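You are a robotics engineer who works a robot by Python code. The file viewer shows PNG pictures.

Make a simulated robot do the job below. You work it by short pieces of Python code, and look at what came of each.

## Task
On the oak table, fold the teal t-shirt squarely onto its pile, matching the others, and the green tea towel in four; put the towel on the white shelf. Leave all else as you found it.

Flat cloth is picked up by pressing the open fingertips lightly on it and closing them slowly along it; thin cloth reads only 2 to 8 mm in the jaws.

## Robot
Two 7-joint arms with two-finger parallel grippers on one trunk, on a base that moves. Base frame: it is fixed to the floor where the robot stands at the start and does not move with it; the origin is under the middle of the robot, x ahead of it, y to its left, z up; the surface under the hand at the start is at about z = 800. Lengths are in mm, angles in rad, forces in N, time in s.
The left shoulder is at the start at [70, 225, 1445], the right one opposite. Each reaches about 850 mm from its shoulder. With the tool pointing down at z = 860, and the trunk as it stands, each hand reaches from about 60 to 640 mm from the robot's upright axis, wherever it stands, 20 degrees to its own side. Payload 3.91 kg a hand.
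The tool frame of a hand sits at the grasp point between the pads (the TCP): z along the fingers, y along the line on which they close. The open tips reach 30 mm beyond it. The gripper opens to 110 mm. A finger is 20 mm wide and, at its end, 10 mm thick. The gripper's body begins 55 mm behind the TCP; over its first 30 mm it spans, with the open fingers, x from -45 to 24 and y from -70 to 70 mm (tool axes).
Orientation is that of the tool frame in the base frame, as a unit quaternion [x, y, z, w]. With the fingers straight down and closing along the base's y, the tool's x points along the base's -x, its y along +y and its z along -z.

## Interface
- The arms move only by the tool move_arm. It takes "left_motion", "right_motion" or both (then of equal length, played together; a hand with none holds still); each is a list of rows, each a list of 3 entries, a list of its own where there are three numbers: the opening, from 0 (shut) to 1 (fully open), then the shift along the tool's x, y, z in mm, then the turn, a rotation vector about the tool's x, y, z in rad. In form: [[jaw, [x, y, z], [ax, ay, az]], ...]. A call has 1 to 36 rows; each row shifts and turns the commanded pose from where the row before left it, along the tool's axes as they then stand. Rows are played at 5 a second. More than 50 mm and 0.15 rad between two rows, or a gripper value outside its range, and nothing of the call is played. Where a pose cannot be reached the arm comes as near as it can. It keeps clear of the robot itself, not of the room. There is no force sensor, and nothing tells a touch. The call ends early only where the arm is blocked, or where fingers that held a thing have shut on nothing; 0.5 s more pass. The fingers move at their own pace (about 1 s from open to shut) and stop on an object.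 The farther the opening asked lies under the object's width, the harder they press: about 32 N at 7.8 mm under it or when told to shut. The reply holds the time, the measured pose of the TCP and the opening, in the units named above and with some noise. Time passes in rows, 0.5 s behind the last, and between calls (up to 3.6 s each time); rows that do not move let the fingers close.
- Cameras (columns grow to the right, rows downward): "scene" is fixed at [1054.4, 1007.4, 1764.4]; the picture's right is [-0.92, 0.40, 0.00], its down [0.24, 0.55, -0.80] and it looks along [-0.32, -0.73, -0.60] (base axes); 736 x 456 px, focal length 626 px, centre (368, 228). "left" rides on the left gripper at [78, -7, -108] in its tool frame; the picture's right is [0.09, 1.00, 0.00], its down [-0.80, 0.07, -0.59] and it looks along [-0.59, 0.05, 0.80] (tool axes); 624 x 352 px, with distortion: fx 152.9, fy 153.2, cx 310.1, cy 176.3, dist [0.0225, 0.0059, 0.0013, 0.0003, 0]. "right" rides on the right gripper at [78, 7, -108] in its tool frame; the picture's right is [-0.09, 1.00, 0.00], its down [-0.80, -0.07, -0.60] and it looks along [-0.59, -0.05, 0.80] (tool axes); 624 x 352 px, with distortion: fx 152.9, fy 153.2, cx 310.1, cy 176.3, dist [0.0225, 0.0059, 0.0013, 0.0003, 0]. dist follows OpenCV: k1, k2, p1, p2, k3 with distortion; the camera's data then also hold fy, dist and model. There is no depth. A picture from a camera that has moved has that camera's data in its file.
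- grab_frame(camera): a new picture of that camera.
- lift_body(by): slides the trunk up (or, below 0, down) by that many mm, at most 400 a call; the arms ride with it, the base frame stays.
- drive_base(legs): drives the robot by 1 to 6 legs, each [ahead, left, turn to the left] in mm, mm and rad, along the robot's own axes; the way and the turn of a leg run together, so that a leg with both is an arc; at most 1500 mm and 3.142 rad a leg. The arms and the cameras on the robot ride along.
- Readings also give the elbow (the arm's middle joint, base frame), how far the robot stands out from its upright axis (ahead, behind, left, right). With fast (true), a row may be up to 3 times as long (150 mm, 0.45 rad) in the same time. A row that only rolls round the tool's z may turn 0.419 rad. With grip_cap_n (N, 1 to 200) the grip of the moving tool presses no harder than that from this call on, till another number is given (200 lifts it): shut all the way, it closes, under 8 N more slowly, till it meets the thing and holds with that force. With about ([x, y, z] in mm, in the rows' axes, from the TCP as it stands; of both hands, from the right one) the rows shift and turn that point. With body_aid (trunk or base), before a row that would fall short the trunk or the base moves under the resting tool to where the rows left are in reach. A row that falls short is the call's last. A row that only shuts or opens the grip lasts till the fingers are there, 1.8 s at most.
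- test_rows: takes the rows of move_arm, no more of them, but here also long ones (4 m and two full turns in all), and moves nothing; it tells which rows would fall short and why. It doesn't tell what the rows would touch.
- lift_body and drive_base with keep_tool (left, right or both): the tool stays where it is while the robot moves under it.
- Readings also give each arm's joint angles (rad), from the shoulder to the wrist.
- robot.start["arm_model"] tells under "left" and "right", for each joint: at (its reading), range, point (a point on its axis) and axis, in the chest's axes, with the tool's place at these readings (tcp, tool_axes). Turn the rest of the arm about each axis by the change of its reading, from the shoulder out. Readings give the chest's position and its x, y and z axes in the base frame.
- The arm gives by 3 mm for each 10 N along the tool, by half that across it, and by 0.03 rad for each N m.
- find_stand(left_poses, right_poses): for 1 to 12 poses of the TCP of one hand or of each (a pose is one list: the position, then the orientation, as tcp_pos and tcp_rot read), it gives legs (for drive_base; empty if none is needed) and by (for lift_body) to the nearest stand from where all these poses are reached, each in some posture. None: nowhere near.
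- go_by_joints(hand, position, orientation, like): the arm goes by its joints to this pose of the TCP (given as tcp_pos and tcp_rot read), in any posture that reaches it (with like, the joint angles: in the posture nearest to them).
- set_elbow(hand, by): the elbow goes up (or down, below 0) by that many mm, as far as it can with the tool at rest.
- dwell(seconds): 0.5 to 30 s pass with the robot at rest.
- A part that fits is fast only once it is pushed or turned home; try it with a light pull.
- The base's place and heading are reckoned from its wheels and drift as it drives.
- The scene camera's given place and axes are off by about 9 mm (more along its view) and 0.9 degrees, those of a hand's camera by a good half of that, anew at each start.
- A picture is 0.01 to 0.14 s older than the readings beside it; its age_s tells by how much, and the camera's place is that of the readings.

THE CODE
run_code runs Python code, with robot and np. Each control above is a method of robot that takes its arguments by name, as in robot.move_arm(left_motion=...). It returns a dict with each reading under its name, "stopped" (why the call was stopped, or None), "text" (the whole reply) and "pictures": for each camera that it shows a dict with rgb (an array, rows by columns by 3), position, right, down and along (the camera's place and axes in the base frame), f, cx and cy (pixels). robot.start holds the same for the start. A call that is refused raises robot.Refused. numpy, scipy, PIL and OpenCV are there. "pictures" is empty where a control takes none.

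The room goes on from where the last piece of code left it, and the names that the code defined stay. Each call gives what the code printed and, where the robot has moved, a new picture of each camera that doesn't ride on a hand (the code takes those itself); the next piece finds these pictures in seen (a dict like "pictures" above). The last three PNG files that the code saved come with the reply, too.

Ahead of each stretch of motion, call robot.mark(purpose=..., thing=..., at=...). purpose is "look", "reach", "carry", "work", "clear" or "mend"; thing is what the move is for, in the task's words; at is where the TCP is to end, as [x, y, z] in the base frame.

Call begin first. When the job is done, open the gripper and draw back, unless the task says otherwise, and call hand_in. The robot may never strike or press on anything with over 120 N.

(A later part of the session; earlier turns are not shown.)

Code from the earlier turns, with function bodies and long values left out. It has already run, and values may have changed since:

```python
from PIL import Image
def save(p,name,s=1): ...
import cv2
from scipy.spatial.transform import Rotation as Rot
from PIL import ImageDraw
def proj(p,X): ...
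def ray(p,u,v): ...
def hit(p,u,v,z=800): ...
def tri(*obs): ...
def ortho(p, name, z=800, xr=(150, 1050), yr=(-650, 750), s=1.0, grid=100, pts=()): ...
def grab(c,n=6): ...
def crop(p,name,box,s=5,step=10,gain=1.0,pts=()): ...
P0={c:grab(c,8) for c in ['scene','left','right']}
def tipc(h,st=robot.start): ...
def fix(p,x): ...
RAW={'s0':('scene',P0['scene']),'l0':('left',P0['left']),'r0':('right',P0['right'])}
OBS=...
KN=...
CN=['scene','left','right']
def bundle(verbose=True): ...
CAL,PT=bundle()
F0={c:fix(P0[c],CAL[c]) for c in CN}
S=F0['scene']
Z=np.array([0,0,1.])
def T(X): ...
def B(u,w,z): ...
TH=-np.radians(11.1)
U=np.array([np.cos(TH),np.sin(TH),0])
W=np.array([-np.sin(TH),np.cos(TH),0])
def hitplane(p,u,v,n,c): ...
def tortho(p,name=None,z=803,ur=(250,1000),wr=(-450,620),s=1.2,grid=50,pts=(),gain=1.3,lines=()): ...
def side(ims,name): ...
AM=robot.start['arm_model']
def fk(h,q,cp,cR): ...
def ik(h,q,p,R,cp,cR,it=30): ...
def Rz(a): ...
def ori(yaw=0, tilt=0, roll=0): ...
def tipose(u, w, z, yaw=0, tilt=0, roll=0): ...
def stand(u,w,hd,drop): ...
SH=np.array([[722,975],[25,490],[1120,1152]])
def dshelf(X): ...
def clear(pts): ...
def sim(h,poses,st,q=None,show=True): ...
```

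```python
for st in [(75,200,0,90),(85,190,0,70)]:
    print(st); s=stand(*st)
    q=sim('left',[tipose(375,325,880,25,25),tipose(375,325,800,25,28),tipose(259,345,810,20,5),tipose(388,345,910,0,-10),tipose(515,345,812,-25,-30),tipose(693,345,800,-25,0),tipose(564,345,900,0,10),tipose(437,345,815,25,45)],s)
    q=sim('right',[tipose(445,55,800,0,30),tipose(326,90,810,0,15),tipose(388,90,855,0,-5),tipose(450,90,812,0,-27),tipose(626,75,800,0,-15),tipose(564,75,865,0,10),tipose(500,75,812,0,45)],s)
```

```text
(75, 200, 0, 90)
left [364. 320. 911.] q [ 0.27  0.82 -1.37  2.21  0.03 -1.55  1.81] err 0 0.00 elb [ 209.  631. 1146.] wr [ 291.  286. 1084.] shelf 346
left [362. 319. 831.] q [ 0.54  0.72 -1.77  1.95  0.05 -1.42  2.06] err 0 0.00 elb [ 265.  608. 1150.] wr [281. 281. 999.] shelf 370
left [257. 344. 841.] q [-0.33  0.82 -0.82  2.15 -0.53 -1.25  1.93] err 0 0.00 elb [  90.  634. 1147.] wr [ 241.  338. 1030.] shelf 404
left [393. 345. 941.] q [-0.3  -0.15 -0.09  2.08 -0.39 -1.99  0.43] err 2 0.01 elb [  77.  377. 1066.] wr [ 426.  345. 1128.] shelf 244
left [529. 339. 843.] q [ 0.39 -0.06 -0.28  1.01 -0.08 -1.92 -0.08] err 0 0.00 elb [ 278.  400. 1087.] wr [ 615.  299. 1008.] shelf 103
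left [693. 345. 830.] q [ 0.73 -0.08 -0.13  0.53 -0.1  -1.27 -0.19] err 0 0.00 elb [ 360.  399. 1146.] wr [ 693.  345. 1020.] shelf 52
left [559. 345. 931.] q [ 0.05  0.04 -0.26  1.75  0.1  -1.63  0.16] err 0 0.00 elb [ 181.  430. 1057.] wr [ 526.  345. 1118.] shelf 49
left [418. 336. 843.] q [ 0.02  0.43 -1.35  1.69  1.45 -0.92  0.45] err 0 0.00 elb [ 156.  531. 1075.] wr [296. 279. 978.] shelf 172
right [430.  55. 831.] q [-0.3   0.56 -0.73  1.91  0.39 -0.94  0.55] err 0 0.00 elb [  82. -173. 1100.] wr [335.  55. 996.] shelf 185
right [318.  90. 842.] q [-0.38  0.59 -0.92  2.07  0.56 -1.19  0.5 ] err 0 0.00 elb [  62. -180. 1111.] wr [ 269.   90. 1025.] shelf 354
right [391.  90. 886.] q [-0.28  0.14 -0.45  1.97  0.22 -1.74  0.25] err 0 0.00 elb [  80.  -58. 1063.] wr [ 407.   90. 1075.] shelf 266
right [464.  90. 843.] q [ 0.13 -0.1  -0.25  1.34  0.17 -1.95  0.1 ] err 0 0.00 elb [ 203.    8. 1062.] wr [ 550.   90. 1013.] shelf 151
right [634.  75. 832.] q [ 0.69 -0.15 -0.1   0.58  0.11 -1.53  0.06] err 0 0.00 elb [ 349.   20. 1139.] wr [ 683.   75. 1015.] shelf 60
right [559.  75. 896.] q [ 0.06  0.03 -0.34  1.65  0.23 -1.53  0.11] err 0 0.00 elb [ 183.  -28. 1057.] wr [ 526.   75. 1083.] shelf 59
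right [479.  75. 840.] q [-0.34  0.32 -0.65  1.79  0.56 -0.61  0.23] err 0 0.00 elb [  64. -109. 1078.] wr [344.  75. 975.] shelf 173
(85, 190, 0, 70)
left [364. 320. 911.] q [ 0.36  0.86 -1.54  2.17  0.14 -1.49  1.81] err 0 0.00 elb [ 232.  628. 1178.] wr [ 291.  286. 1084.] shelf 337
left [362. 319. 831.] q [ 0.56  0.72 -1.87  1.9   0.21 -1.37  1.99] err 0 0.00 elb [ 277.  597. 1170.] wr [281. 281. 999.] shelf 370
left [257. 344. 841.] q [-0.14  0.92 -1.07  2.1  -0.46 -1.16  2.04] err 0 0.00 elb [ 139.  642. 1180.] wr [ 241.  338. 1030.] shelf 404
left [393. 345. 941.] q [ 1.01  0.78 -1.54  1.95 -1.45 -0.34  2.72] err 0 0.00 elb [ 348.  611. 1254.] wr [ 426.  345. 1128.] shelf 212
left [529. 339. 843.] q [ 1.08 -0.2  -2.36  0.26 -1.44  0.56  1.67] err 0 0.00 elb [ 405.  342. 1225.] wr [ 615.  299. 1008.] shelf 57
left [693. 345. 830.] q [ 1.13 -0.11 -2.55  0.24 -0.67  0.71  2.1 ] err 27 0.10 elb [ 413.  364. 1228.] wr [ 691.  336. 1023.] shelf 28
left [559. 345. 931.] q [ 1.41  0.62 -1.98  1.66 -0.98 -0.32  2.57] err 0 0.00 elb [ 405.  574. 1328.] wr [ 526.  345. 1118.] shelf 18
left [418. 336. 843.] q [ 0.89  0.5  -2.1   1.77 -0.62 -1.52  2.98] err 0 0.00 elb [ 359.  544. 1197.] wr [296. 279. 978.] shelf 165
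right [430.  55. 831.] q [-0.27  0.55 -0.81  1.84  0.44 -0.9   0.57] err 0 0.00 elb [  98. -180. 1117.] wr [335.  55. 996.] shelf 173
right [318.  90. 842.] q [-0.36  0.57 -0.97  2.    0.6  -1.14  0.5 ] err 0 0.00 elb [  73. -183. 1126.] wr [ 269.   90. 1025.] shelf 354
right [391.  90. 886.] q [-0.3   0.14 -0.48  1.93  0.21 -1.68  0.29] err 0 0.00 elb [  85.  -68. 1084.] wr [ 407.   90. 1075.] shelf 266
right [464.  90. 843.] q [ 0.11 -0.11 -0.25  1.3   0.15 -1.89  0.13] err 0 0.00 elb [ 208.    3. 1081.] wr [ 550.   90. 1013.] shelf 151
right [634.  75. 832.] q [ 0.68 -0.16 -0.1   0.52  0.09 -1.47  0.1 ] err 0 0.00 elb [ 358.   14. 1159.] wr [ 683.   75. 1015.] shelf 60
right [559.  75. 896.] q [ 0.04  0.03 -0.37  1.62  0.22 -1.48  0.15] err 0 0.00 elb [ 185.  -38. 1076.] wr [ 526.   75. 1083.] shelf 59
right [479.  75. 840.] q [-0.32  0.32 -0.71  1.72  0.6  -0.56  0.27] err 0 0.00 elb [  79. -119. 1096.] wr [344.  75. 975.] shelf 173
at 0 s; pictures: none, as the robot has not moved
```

```python
ST=dict(robot.start)
def upd(r):
    for k,v in r.items():
        if k not in('pictures',): ST[k]=v
    return r
def meas(h): return np.array(ST[h+'_tcp_pos']),Rot.from_quat(ST[h+'_tcp_rot']).as_matrix()
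def leg_to(u,w,hd):
    x,y,a=ST['robot x, y, heading']; g=B(u,w,0)[:2]; th=TH+np.radians(hd)-a
    d=Rz(-a)[:2,:2]@(g-[x,y])
    if abs(th)>1e-3:
        V=np.array([[np.sin(th),-(1-np.cos(th))],[1-np.cos(th),np.sin(th)]])/th; d=np.linalg.solve(V,d)
    return [float(d[0]),float(d[1]),float(th)]
robot.mark(purpose='reach',thing='teal t-shirt',at=B(445,55,830).round().tolist())
l=leg_to(65,200,0); print(l)
r=upd(robot.drive_base(legs=[l])); print(r['text'])
if not r['stopped']:
    r=upd(robot.lift_body(by=-100)); print(r['text'])
print(T(meas('left')[0]),T(meas('right')[0]),T(list(ST['robot x, y, heading'][:2])+[0]))
```

```text
[84.68471663701152, 191.92030306224848, -0.19373154697137057]
time_s: 2.2
left_tcp_pos: [385.1, 303.5, 1039.7]
left_tcp_rot: [0.094, 0.996, -0.001, -0.002]
left_opening: 110.0
left_joint angles: [-0.642, 0.183, -0.232, 2.386, 0.031, -1.723, 0.264]
left_elbow: [64.0, 467.0, 1196.0]
right_tcp_pos: [524.4, 43.7, 973.3]
right_tcp_rot: [0.094, 0.996, -0.001, -0.001]
right_opening: 110.0
right_joint angles: [0.077, -0.031, -0.44, 1.59, 0.045, -1.672, 0.396]
right_elbow: [172.0, -44.0, 1148.0]
trunk travel left (down, up): [-940.0, 0.0]
robot x, y, heading: [105.8, 179.7, -0.19]
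stands out: [490.0, 260.0, 340.0, 280.0]
chest position: [105.8, 181.5, 1444.8]
chest axes: [[0.9822, -0.1876, -0.0025], [0.1876, 0.9822, -0.0015], [0.0028, 0.001, 1.0]]
time_s: 4.0
left_tcp_pos: [384.4, 302.5, 940.8]
left_tcp_rot: [0.095, 0.995, 0.0, -0.001]
left_opening: 110.0
left_joint angles: [-0.639, 0.185, -0.234, 2.386, 0.035, -1.724, 0.262]
left_elbow: [64.0, 468.0, 1096.0]
right_tcp_pos: [523.2, 42.5, 873.9]
right_tcp_rot: [0.094, 0.996, -0.001, -0.001]
right_opening: 110.0
right_joint angles: [0.079, -0.03, -0.443, 1.59, 0.059, -1.674, 0.386]
right_elbow: [172.0, -45.0, 1048.0]
trunk travel left (down, up): [-840.0, 100.0]
robot x, y, heading: [105.8, 179.8, -0.19]
stands out: [490.0, 260.0, 340.0, 280.0]
chest position: [104.2, 180.3, 1345.0]
chest axes: [[0.9822, -0.1878, -0.0018], [0.1878, 0.9822, -0.0005], [0.0018, 0.0002, 1.0]]
[318.971 370.846 940.8  ] [505.23  142.432 873.9  ] [ 69.205 196.805   0.   ]
at 4 s; pictures: scene
```

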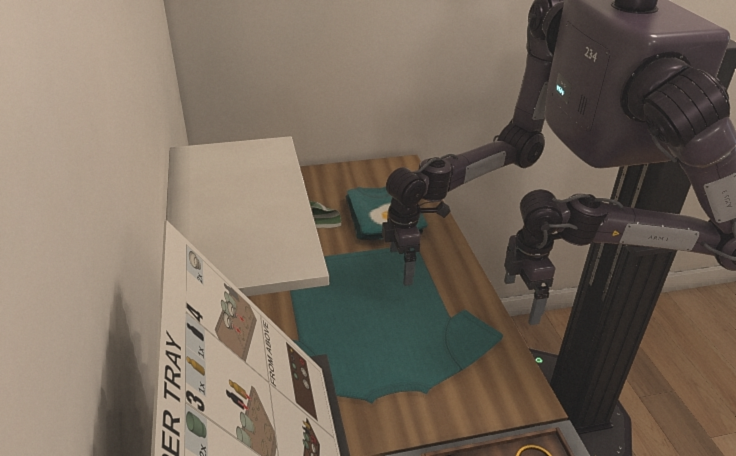

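```python
P1={c:grab(c,6) for c in CN}
F1={c:fix(P1[c],CAL[c]) for c in CN}
pts=np.array(list(PT.values()))
crop(P1['left'],'a.png',(0,0,624,260),3,gain=1.2,pts=proj(F1['left'],pts))
crop(P1['right'],'b.png',(0,0,624,260),3,gain=1.4,pts=proj(F1['right'],pts))
tl=meas('left')[0];tr=meas('right')[0]
uv=proj(F1['scene'],np.array([t+s*W-30*Z for t in (tl,tr) for s in (-56,65)]));print(uv)
crop(P1['scene'],'c.png',(360,220,580,350),6,gain=1.6,pts=uv)
for c in ['left','right']: print(c,dict(zip(PT,proj(F1[c],pts).round(1))))
```

```text
[[509.853 282.953]
 [534.965 323.859]
 [393.888 251.998]
 [407.845 285.441]]
left {'slv_out': array([301.2, 133. ]), 'slv_in': array([248.3, 158.1]), 'pit': array([260.2, 174.9]), 'hem': array([108.5, 164.9]), 'col_n': array([341.1, 217.7]), 'col_f': array([333.2, 241.6]), 'seam': array([330.5, 190.3]), 'yolk': array([ 37.1, 193.4]), 'tcorner': array([439.3, 119.3]), 'pcol_n': array([-195.2,  155.4]), 'pcol_f': array([-56.7, 208.4])}
right {'slv_out': array([1172.3, -661.8]), 'slv_in': array([472.3, -31.2]), 'pit': array([466.9,  38.8]), 'hem': array([176.7,  72.8]), 'col_n': array([594.7, 143.5]), 'col_f': array([519.6, 205.7]), 'seam': array([659. ,  46.1]), 'yolk': array([ 84. , 137.8]), 'tcorner': array([ 64079.8, -37697.2]), 'pcol_n': array([-318.2,   58.3]), 'pcol_f': array([-16.7, 184.6])}
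at 4 s; pictures: a.png, b.png, c.png
```

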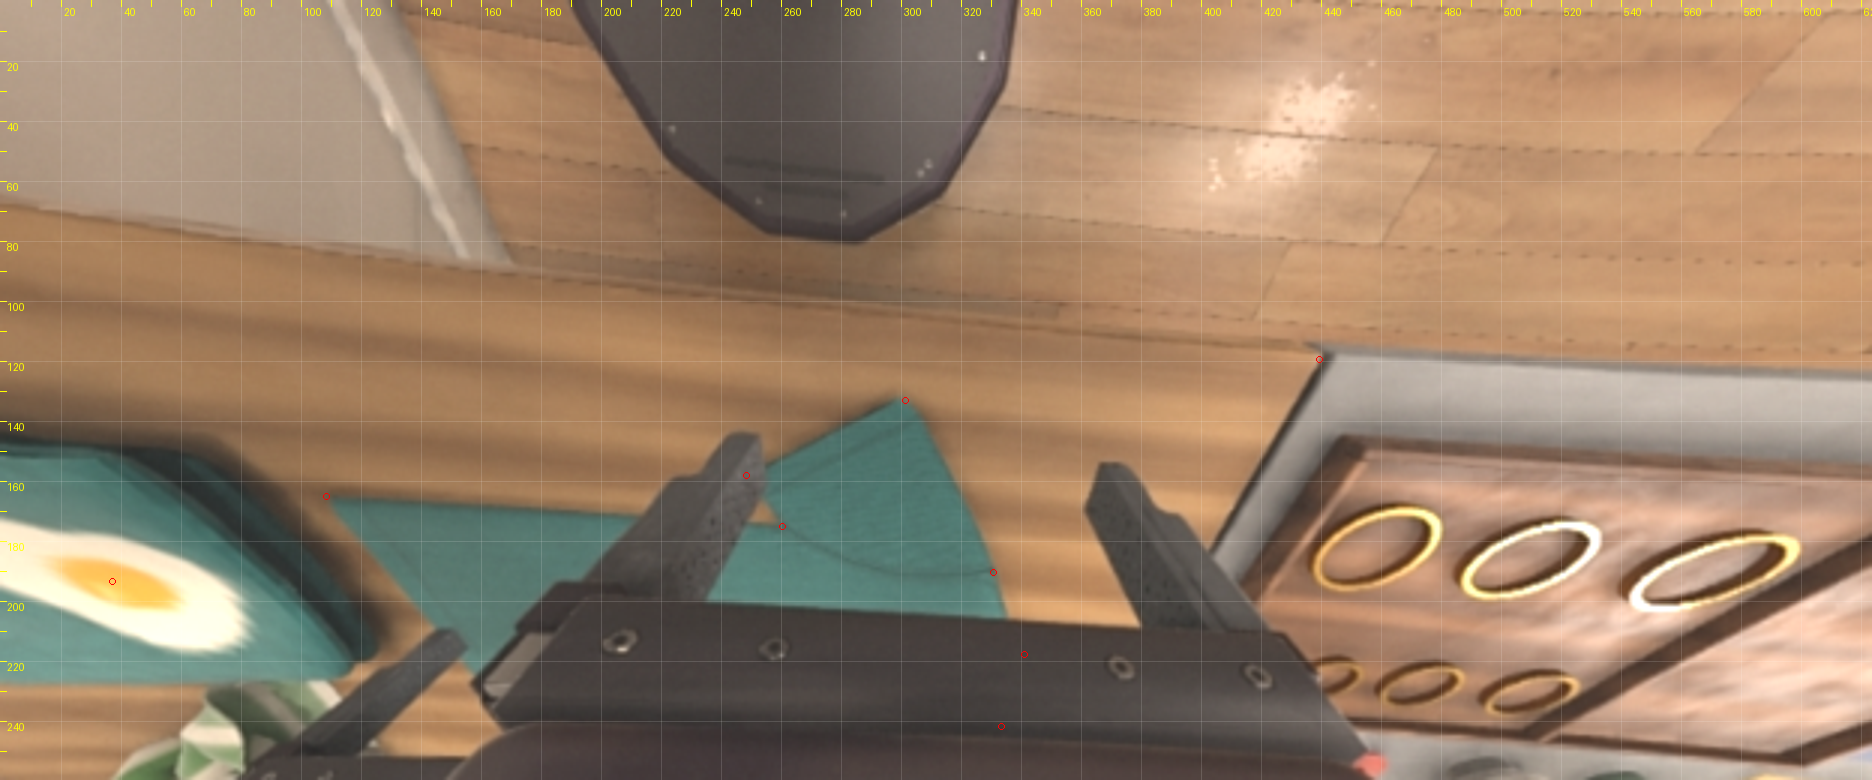

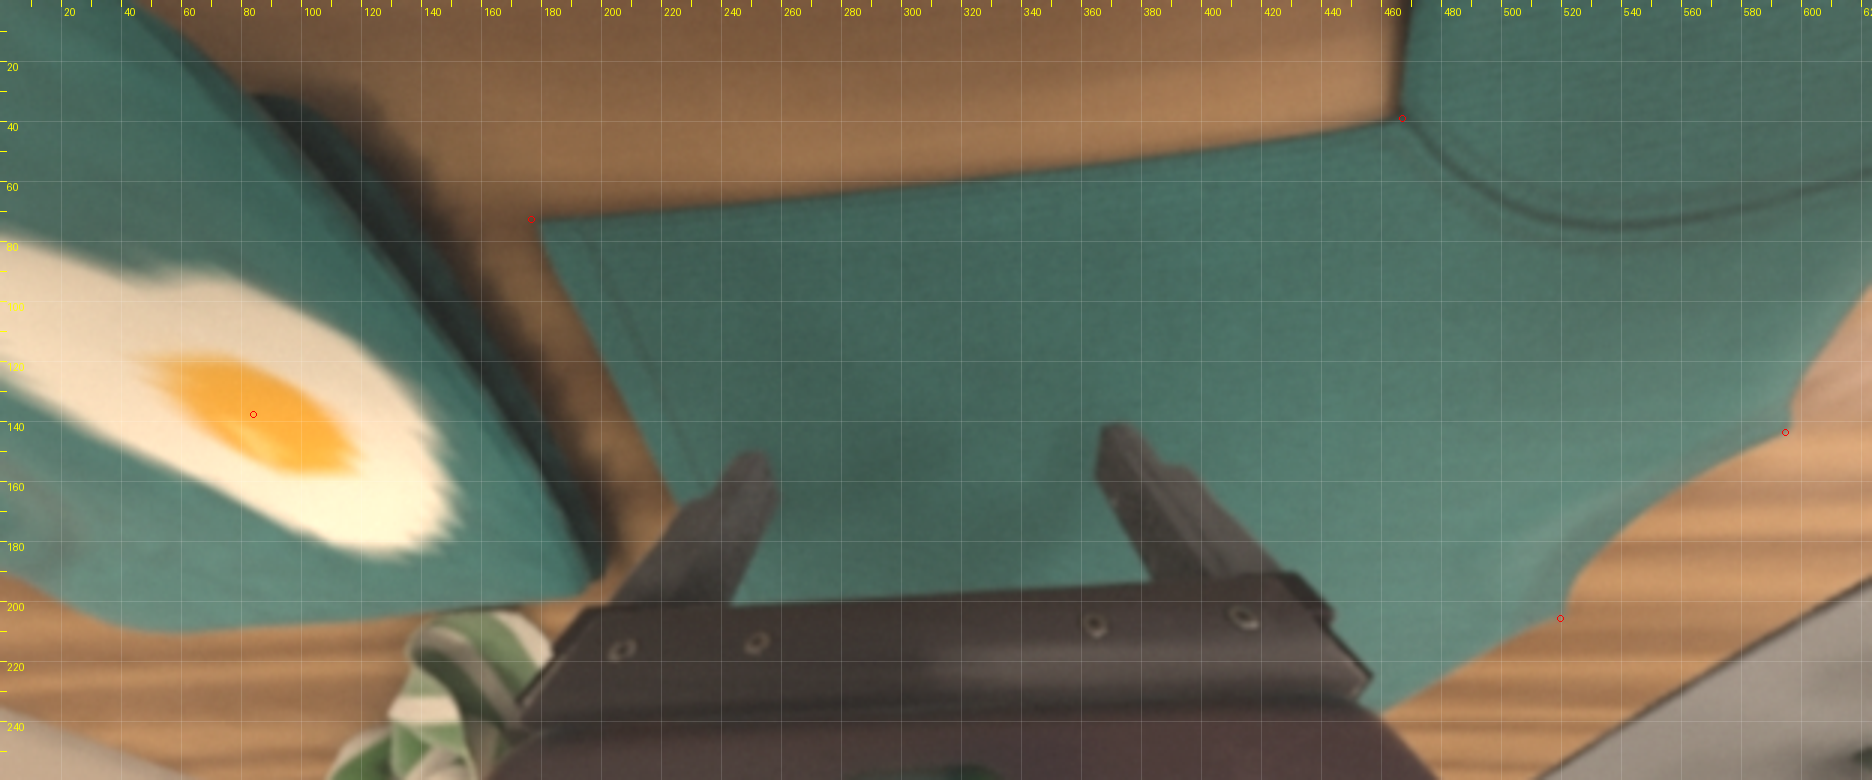

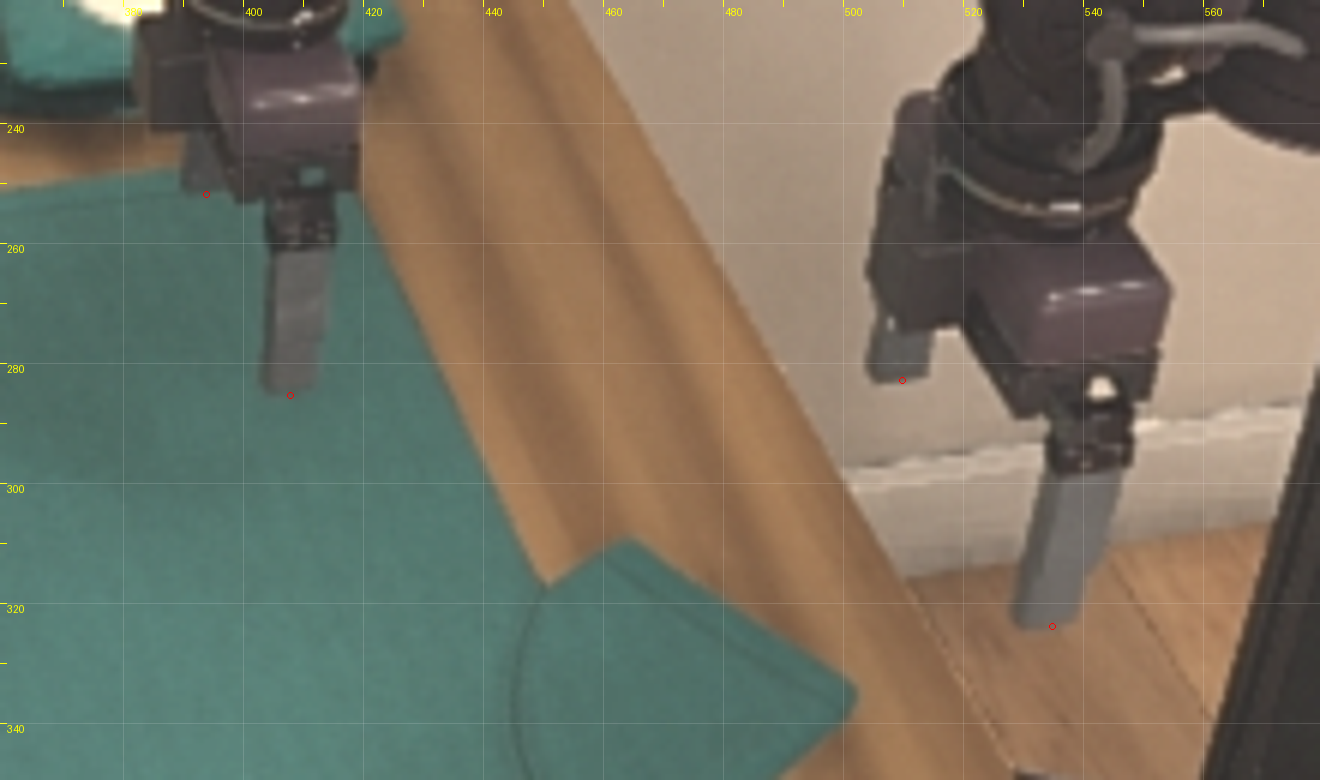

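```python
RAW.update({'s1':('scene',P1['scene']),'l1':('left',P1['left']),'r1':('right',P1['right'])})
for n,o in {'slv_out':dict(l1=(300.5,131.5)),'pit':dict(l1=(259.5,174.5),r1=(466.5,38.8)),'hem':dict(l1=(108.5,164.8),r1=(178,72.5)),'seam':dict(l1=(330.5,190)),'col_n':dict(r1=(595,143.7)),'col_f':dict(r1=(520,205.5)),'yolk':dict(l1=(37.5,193.7),r1=(84.5,137.3))}.items(): OBS[n].update(o)
KN+=[('s1',tl-56*W-30*Z,(508.8,283)),('s1',tl+65*W-30*Z,(533.7,324.2)),('s1',tr+65*W-30*Z,(407.2,285))]
CAL,PT=bundle()
for n in PT: print(n,T(PT[n]).round(1))
from scipy.interpolate import PchipInterpolator
CMD={h:meas(h) for h in ('left','right')}; JAW={'left':110.,'right':110.}
def par_of(p,R):
    R0=np.stack([-U,W,-Z],1); M=R@R0.T   # = Rz(yaw) R0 Ry(-tilt) Rx(roll) R0^T
    a=Rot.from_matrix(R0.T@R).as_euler('ZYX')   # about tool z,y,x
    c=T(p+30*R[:,2]); return np.array([c[0],c[1],c[2]-10*abs(R[2,0]),-np.degrees(a[0]),-np.degrees(a[1]),np.degrees(a[2])])
assert np.allclose(par_of(*tipose(400,20,810,25,30,10)),[400,20,810,25,30,10])
def cur(h): return np.r_[par_of(*CMD[h]),JAW[h]]
def path(h,keys,lin=False):
    # keys: (row index, u,w,z,yaw,tilt,roll,jaw mm)
    c=cur(h); K=np.array([np.r_[0,c]]+[list(k) for k in keys],float)
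    K[0,4]+=360*np.round((K[1,4]-K[0,4])/360)
    t=np.arange(1,int(K[-1,0])+1)
    V=np.stack([np.interp(t,K[:,0],K[:,j]) for j in range(1,8)],1) if lin else PchipInterpolator(K[:,0],K[:,1:])(t)
    return V
def rows_of(h,V):
    p,R=CMD[h]; rows=[]
    for v in V:
        p1,R1=tipose(*v[:6])
        rows.append([float(np.clip(v[6]/110,0,1)),(R.T@(p1-p)).tolist(),Rot.from_matrix(R.T@R1).as_rotvec().tolist()]); p,R=p1,R1
    return rows,(p,R)
def status():
    for h in ('left','right'):
        print(h,'cmd',cur(h).round(1),'meas',par_of(*meas(h)).round(1),'open',ST[h+'_opening'],'q',np.round(ST[h+'_joint angles'],2),'elb',T(ST[h+'_elbow']).round(0))
def go(left=None,right=None,test=False,**kw):
    a={};end={}
    for h,V in (('left',left),('right',right)):
        if V is not None:
            a[h+'_motion'],end[h]=rows_of(h,V)
            print(h,len(V),'rows, max step %.1f mm %.3f rad'%(max(np.linalg.norm(r[1]) for r in a[h+'_motion']),max(np.linalg.norm(r[2]) for r in a[h+'_motion'])))
    if test:
        print(robot.test_rows(**a)['text']); return
    r=upd(robot.move_arm(**a,**kw))
    for h,V in (('left',left),('right',right)):
        if V is not None: CMD[h]=end[h]; JAW[h]=V[-1][6]
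    if r['stopped'] or 'short' in r['text']: print('STOPPED',r['stopped'],r['text'])
    status(); return r
status()
L=[(6,372,322,822,29,27,0,44),(13,372,322,800,29,27,0,44),(19,255,350,810,20,5,0,44),(26,388,350,915,0,-8,0,44),(33,515,350,812,-25,-28,0,44)]
R_=[(6,446,54,822,0,30,0,44),(13,446,54,800,0,30,0,44),(19,327,90,810,0,15,0,44),(26,388,90,858,0,-5,0,44),(33,448,90,812,0,-27,0,44)]
go(path('left',L),path('right',R_),test=True)
```

```text
rms 0.5340419155311186 z 803.1437250977685 0.9419030988689397
[[  5.36  -3.64 -12.43   0.59   1.2   -1.35]
 [ -1.31  -0.39   1.33   0.02   0.59  -0.12]
 [ -1.44   1.99  -0.77  -0.4    0.35  -0.54]]
slv_out [396.  286.7 803.1] [('s0', array([ 0.8, -0.4])), ('l0', array([0.1, 0.2])), ('r0', array([-0.3, -0.3])), ('l1', array([0.3, 0.6]))]
slv_in [434.  185.3 803.3] [('s0', array([-0.4,  0.5])), ('l0', array([-0.2, -0. ])), ('r0', array([ 0. , -0.3]))]
pit [473.  195.2 803.2] [('s0', array([-0. , -0.1])), ('l0', array([0.1, 0.2])), ('r0', array([-0.6, -0. ])), ('l1', array([0.4, 0.1])), ('r1', array([ 0. , -0.1]))]
hem [425.2 -63.  803.2] [('s0', array([0.2, 0.8])), ('r0', array([0. , 0.2])), ('l1', array([0.3, 0.1])), ('r1', array([-0.4,  0. ]))]
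col_n [620.9 357.9 803.2] [('s0', array([-0.6, -0. ])), ('r0', array([ 0.2, -0.1])), ('r1', array([-0. , -0.2]))]
col_f [725.7 337.6 802.9] [('s0', array([ 0.1, -0.2])), ('r0', array([0.2, 0.7])), ('r1', array([-0.,  0.]))]
seam [527.2 333.1 803.2] [('s0', array([-0.3, -0.1])), ('r0', array([0.1, 0.2])), ('l0', array([ 0. , -0.9])), ('l1', array([ 0. , -0.1]))]
yolk [ 452.3 -165.2  835. ] [('s0', array([-0.1, -0.2])), ('l0', array([-0.1, -0.3])), ('r0', array([0.4, 0.2])), ('l1', array([-0.2, -0.3])), ('r1', array([0.1, 0.1]))]
tcorner [399.4 506.4 797.5] [('s0', array([-0.2, -0. ])), ('l0', array([ 0.2, -0.1]))]
pcol_n [ 373.4 -304.4  831. ] [('s0', array([-0. , -0.4])), ('l0', array([-0.1, -0.2])), ('r0', array([0.2, 0. ]))]
pcol_f [ 470.9 -326.8  830.1] [('s0', array([-0.2,  0. ])), ('l0', array([0.4, 1.4])), ('r0', array([-0.4, -0.7]))]
slv_out [333.4 357.6 803.1]
slv_in [390.2 265.4 803.3]
pit [426.6 282.7 803.2]
hem [429.3  20.  803.2]
col_n [540.4 470.7 803.2]
col_f [647.1 471.  802.9]
seam [453.2 428.3 803.2]
yolk [475.6 -75.1 835. ]
tcorner [294.4 573.8 797.5]
pcol_n [ 425.  -226.8  831. ]
pcol_f [ 525.  -230.   830.1]
left cmd [318.9 370.8 910.8   0.2  -0.1   0.  110. ] meas [318.9 370.8 910.8   0.2  -0.1   0. ] open 110.0 q [-0.64  0.18 -0.23  2.39  0.04 -1.72  0.26] elb [ -27.  472. 1096.]
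right cmd [505.2 142.4 843.9   0.3  -0.1   0.1 110. ] meas [505.2 142.4 843.9   0.3  -0.1   0.1] open 110.0 q [ 0.08 -0.03 -0.44  1.59  0.06 -1.67  0.39] elb [ 177.  -11. 1048.]
left 33 rows, max step 33.5 mm 0.168 rad
right 33 rows, max step 28.7 mm 0.128 rad
every row is in reach
at 4 s; pictures: scene
```

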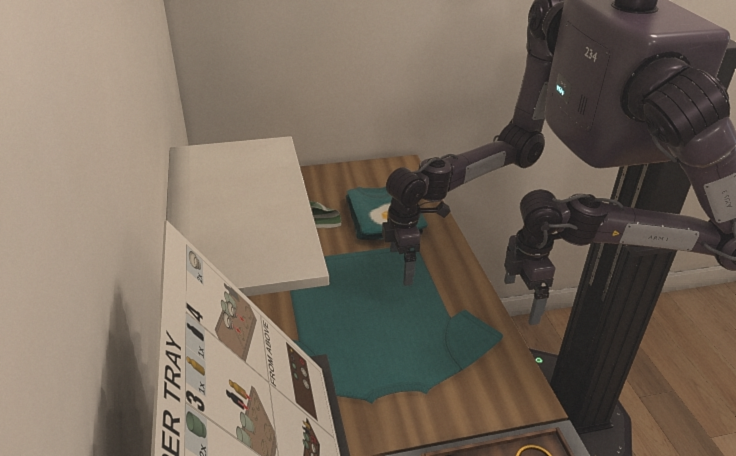

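```python
robot.mark(purpose='reach',thing='teal t-shirt (near sleeve and hem corner)',at=tipose(447,55,800,0,30)[0].round().tolist())
go(path('left',[(9,371,331,812,31,27,0,44)]),path('right',[(9,447,55,812,0,30,0,44)]))
def look(n=4,s=2,gain=1.3,name='hands.png'):
    global Pn,Fn
    Pn={c:grab(c,n) for c in CN}; Fn={c:fix(Pn[c],CAL[c]) for c in CN}
    ims=[Image.fromarray(np.clip(Pn[c]['rgb']*float(gain),0,255).astype(np.uint8)).resize((624*s,352*s),Image.BICUBIC).crop((0,0,624*s,270*s)) for c in ('left','right')]
    o=Image.new('RGB',(624*s,540*s)); o.paste(ims[0],(0,0)); o.paste(ims[1],(0,270*s))
    if name: o.save(name)
look()
```

```text
left 9 rows, max step 13.5 mm 0.080 rad
right 9 rows, max step 13.2 mm 0.058 rad
left cmd [371. 331. 812.  31.  27.  -0.  44.] meas [369.2 329.8 811.8  31.1  26.7   0. ] open 44.0 q [ 0.42  0.73 -1.68  2.    0.52 -1.48  1.64] elb [ 228.  608. 1128.]
right cmd [447.  55. 812.   0.  30.   0.  44.] meas [447.   54.4 811.   -0.   29.9   0.1] open 43.8 q [-0.28  0.56 -0.72  1.96  0.38 -1.    0.54] elb [  79. -177. 1090.]
at 7 s; pictures: scene, hands.png
```

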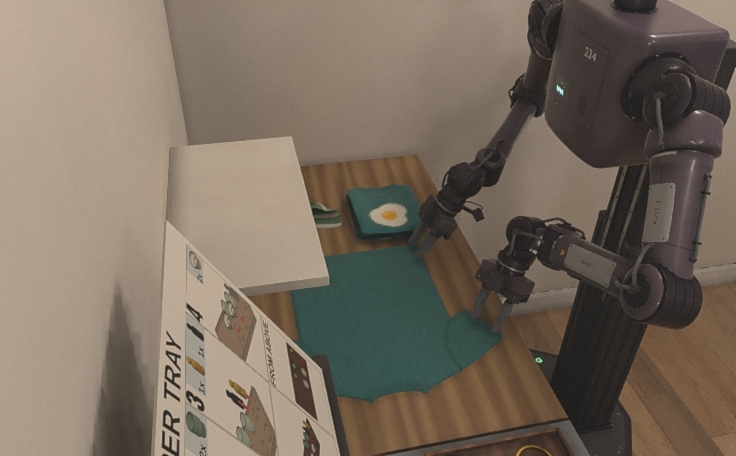

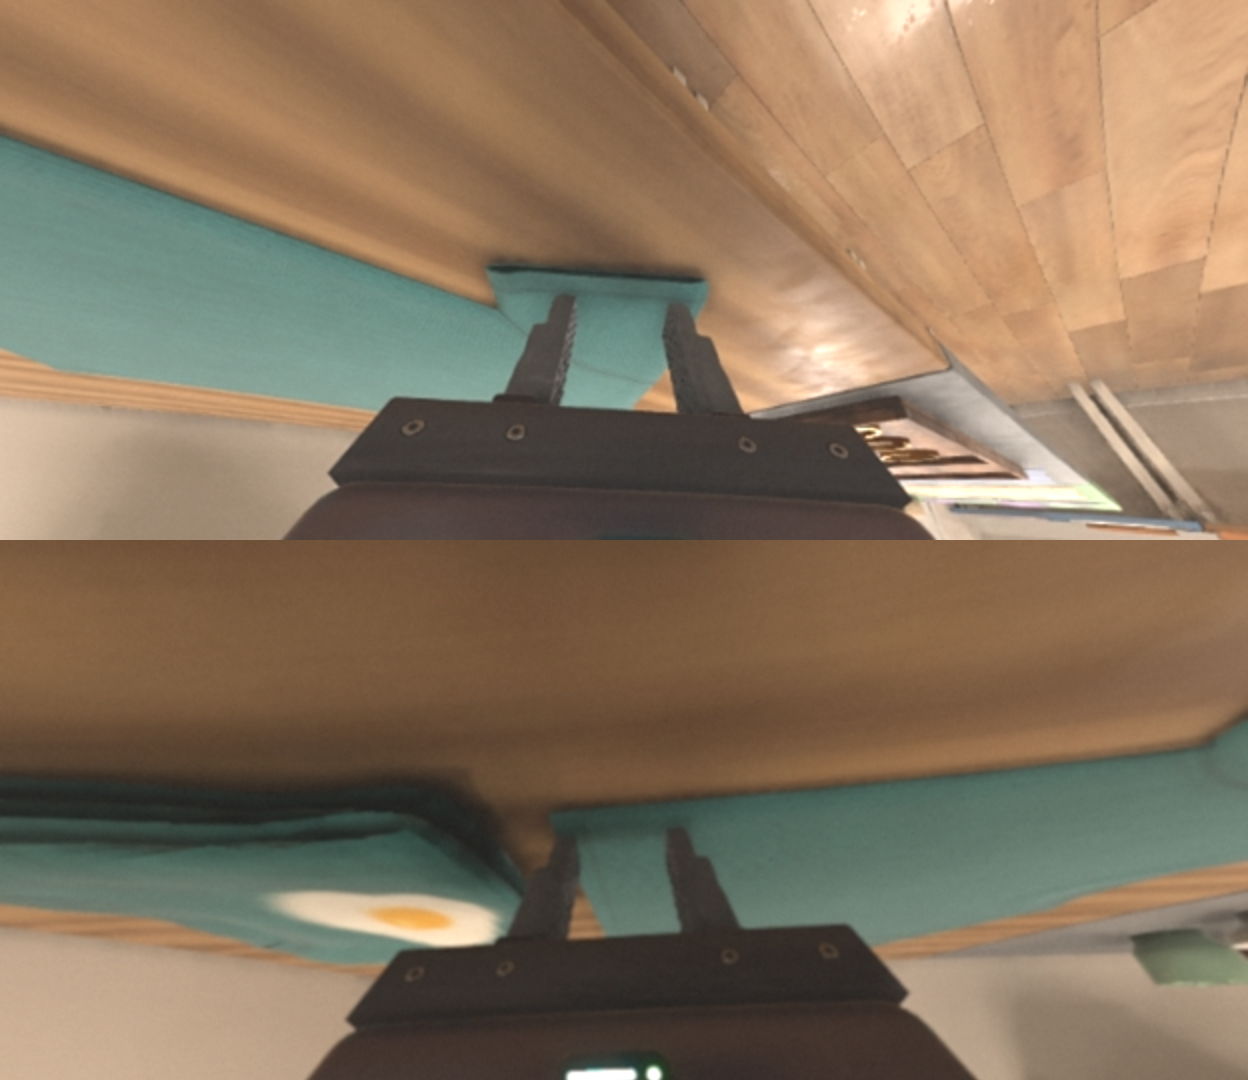

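```python
crop(Pn['left'],'a.png',(220,110,380,200),8,gain=1.3,step=0)
crop(Pn['right'],'b.png',(0,90,380,210),4,gain=1.8,step=0)
for c,uv in [('left',[(243.5,132.5),(353,139.5),(247,153)]),('right',[(275.5,137.5)])]:
    print(c,[T(hit(Fn[c],*q,803)).round(1) for q in uv])
```

```text
left [array([392. , 267.2, 803. ]), array([334.1, 356. , 803. ]), array([424.9, 279.6, 803. ])]
right [array([431.5,  21.3, 803. ])]
at 7 s; pictures: a.png, b.png
```

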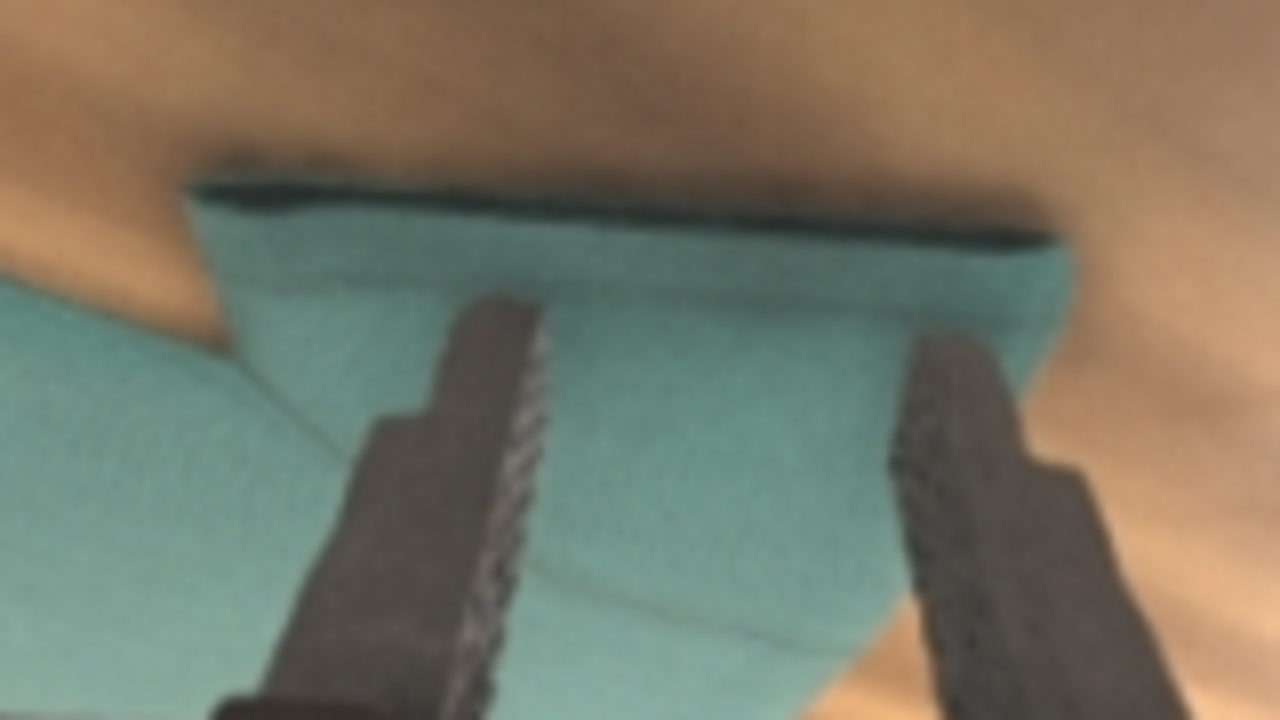

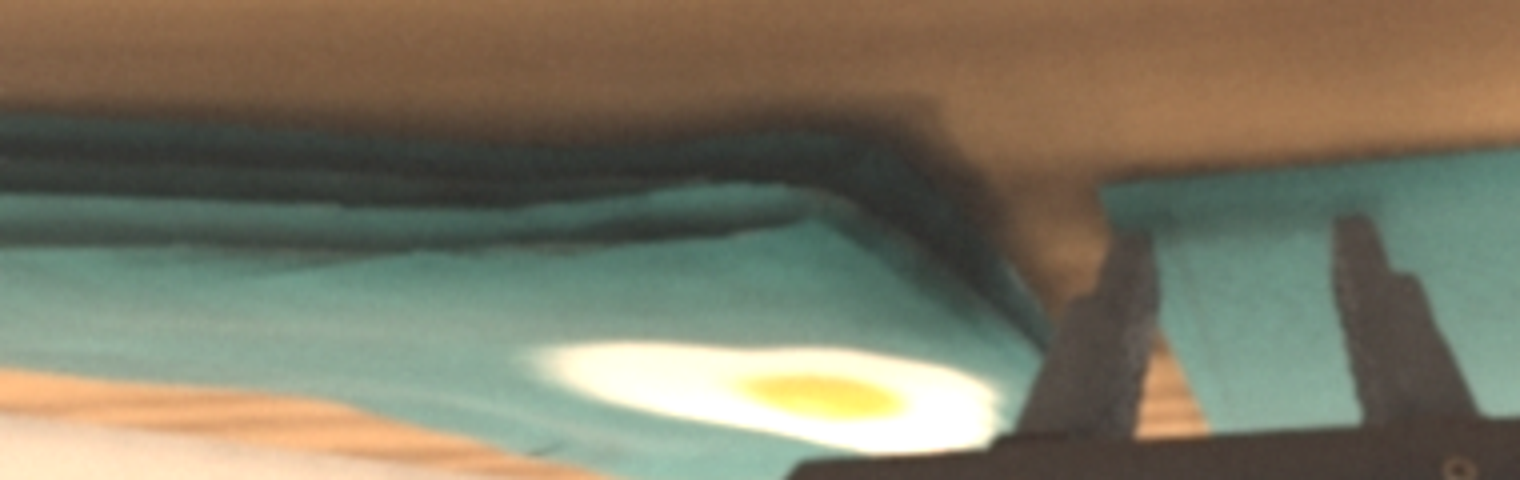

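```python
go(path('left',[(3,371,332,800.5,31,27,0,44)]),path('right',[(3,447,56,800.5,0,30,0,44)]))
go(path('left',[(8,377,322,800.5,31,27,0,0),(9,377,322,800.5,31,27,0,0)],lin=True),path('right',[(8,447,74,800.5,0,30,0,0),(9,447,74,800.5,0,30,0,0)],lin=True))
look()
crop(Pn['left'],'a.png',(220,110,380,200),6,gain=1.3,step=0)
crop(Pn['right'],'b.png',(220,110,380,200),6,gain=1.6,step=0)
```

```text
left 3 rows, max step 3.8 mm 0.000 rad
right 3 rows, max step 3.8 mm 0.000 rad
left cmd [371.  332.  800.5  31.   27.   -0.   44. ] meas [369.  330.4 802.1  31.2  26.8   0.1] open 43.9 q [ 0.4   0.72 -1.67  1.96  0.52 -1.46  1.63] elb [ 225.  606. 1125.]
right cmd [447.   56.  800.5   0.   30.    0.   44. ] meas [447.5  55.7 802.1  -0.2  30.1   0.1] open 43.8 q [-0.28  0.55 -0.72  1.93  0.38 -0.98  0.55] elb [  80. -174. 1088.]
left 9 rows, max step 1.5 mm 0.000 rad
right 9 rows, max step 2.3 mm 0.000 rad
left cmd [377.  322.  800.5  31.   27.   -0.    0. ] meas [375.1 320.9 802.1  31.2  26.9   0.2] open 3.7 q [ 0.4   0.69 -1.65  1.94  0.51 -1.47  1.62] elb [ 226.  598. 1119.]
right cmd [447.   74.  800.5   0.   30.    0.    0. ] meas [447.7  73.7 802.1  -0.3  30.2  -0.1] open 2.8 q [-0.24  0.52 -0.79  1.91  0.46 -0.99  0.51] elb [  88. -165. 1081.]
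at 10 s; pictures: scene, hands.png, a.png, b.png
```

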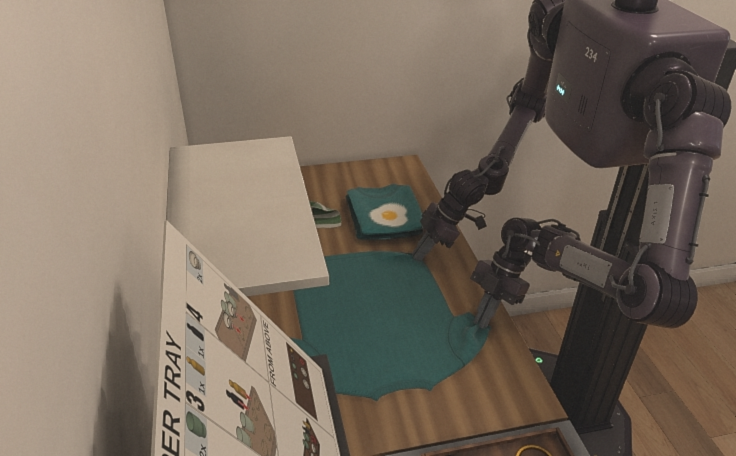

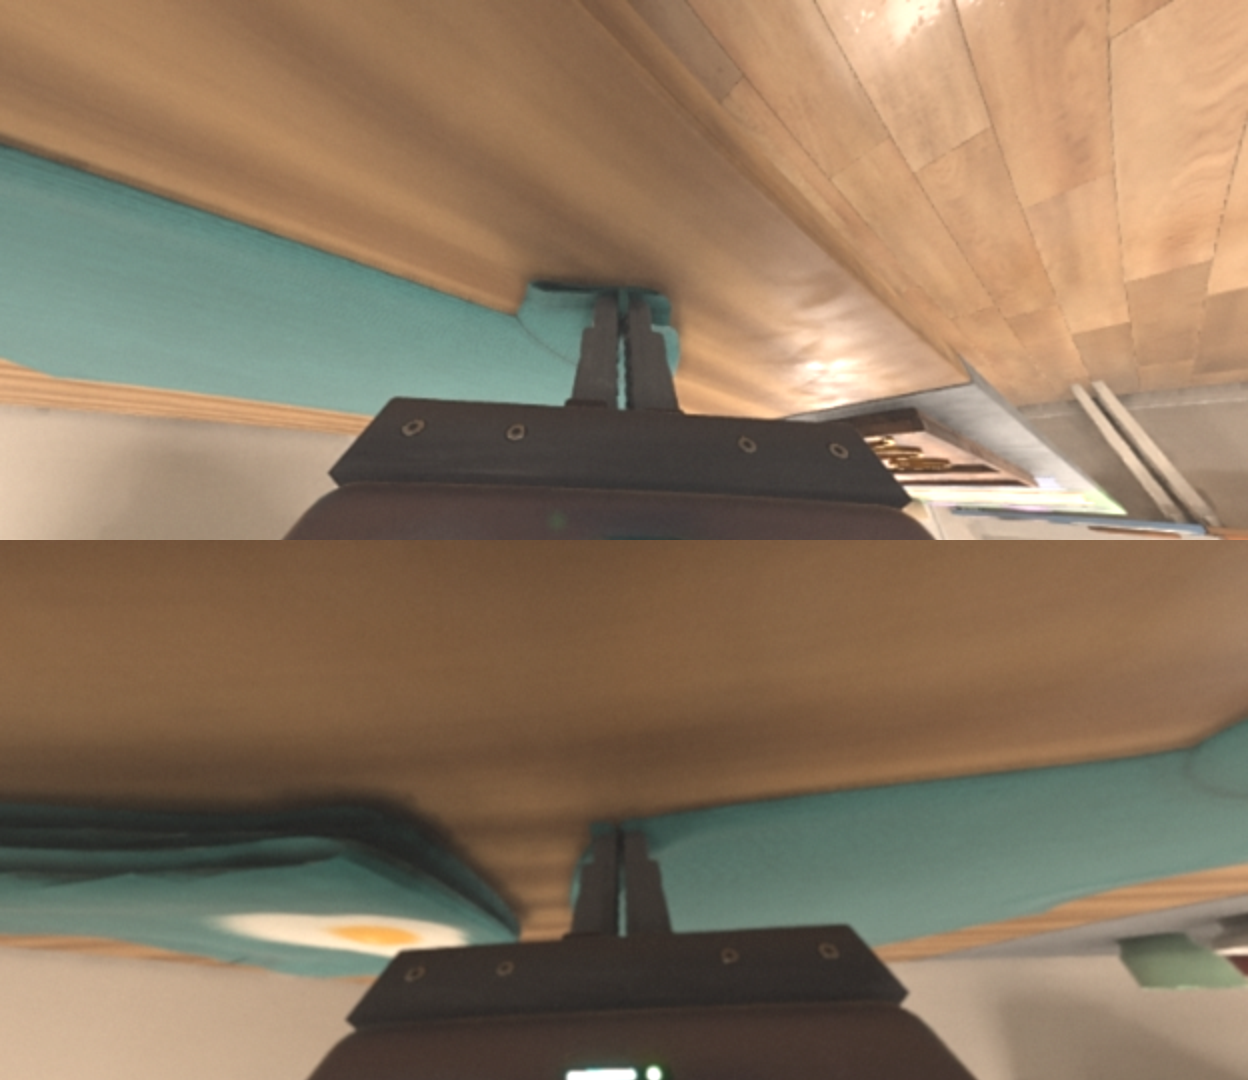

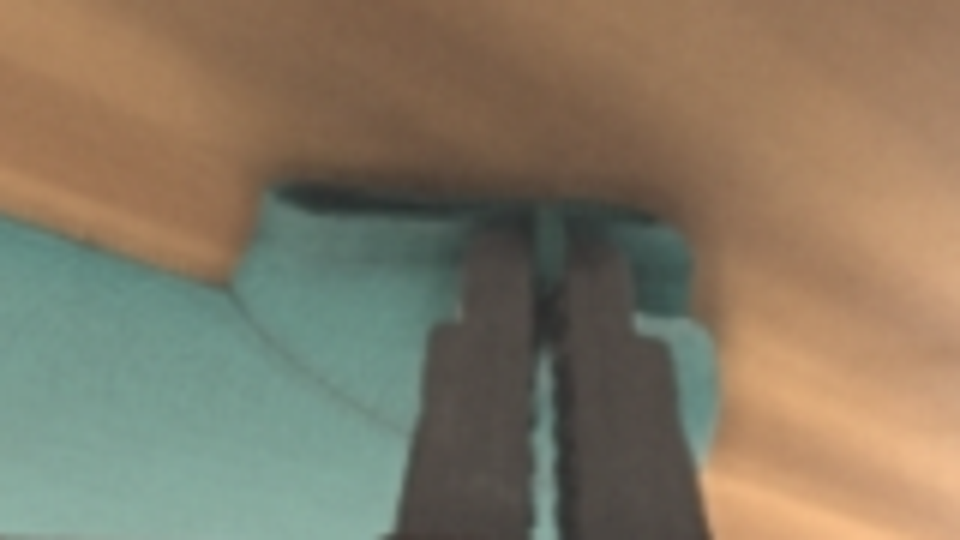

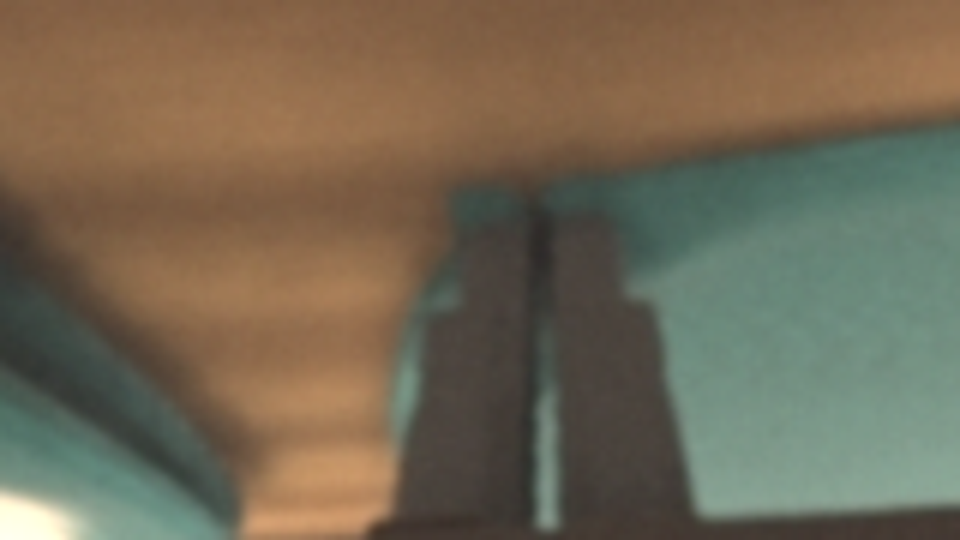

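```python
OUT0=[(429,20),(427,283),(390,265),(333,358),(453,428),(540,471),(647,471),(735,428),(855,358),(798,265),(761,283),(761,20),(429,20)]
tortho(Fn['scene'],'a.png',803,(280,880),(-100,580),1.7,lines=[OUT0],gain=1.5)
```

```text
at 10 s; pictures: a.png
```

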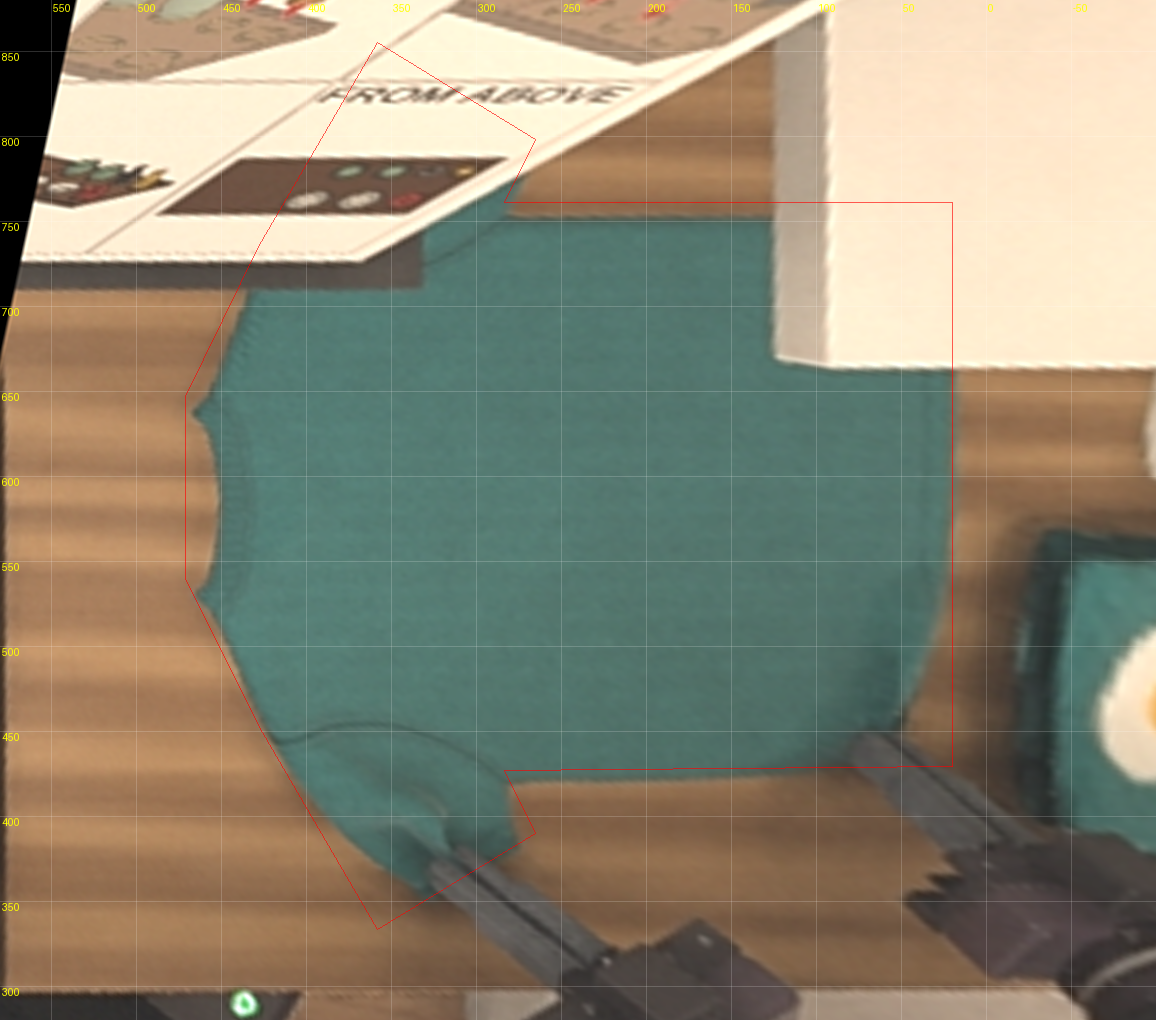

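```python
robot.mark(purpose='work',thing='teal t-shirt (draw it into line with the pile)',at=tipose(338,104,808,0,20)[0].round().tolist())
go(path('left',[(2,370,324,807,30,26,0,0),(11,268,352,808,25,12,0,0)]),path('right',[(2,440,76,807,0,29,0,0),(11,338,104,808,0,20,0,0)]))
look()
def shifted(du,dw): return [(a+du,b+dw) for a,b in OUT0]
tortho(Fn['scene'],'a.png',803,(200,800),(-100,580),1.7,lines=[shifted(-118,30)],gain=1.5)
```

```text
left 11 rows, max step 16.8 mm 0.042 rad
right 11 rows, max step 17.0 mm 0.024 rad
left cmd [268. 352. 808.  25.  12.   0.   0.] meas [266.3 351.2 807.8  25.2  12.   -0.1] open 3.7 q [-0.21  0.89 -1.15  2.18  0.32 -1.3   1.43] elb [  99.  644. 1145.]
right cmd [338. 104. 808.  -0.  20.   0.   0.] meas [338.6 104.4 807.9   0.   20.2   0. ] open 2.8 q [-0.25  0.58 -1.08  2.04  0.8  -1.15  0.4 ] elb [  82. -179. 1090.]
at 12 s; pictures: scene, hands.png, a.png
```

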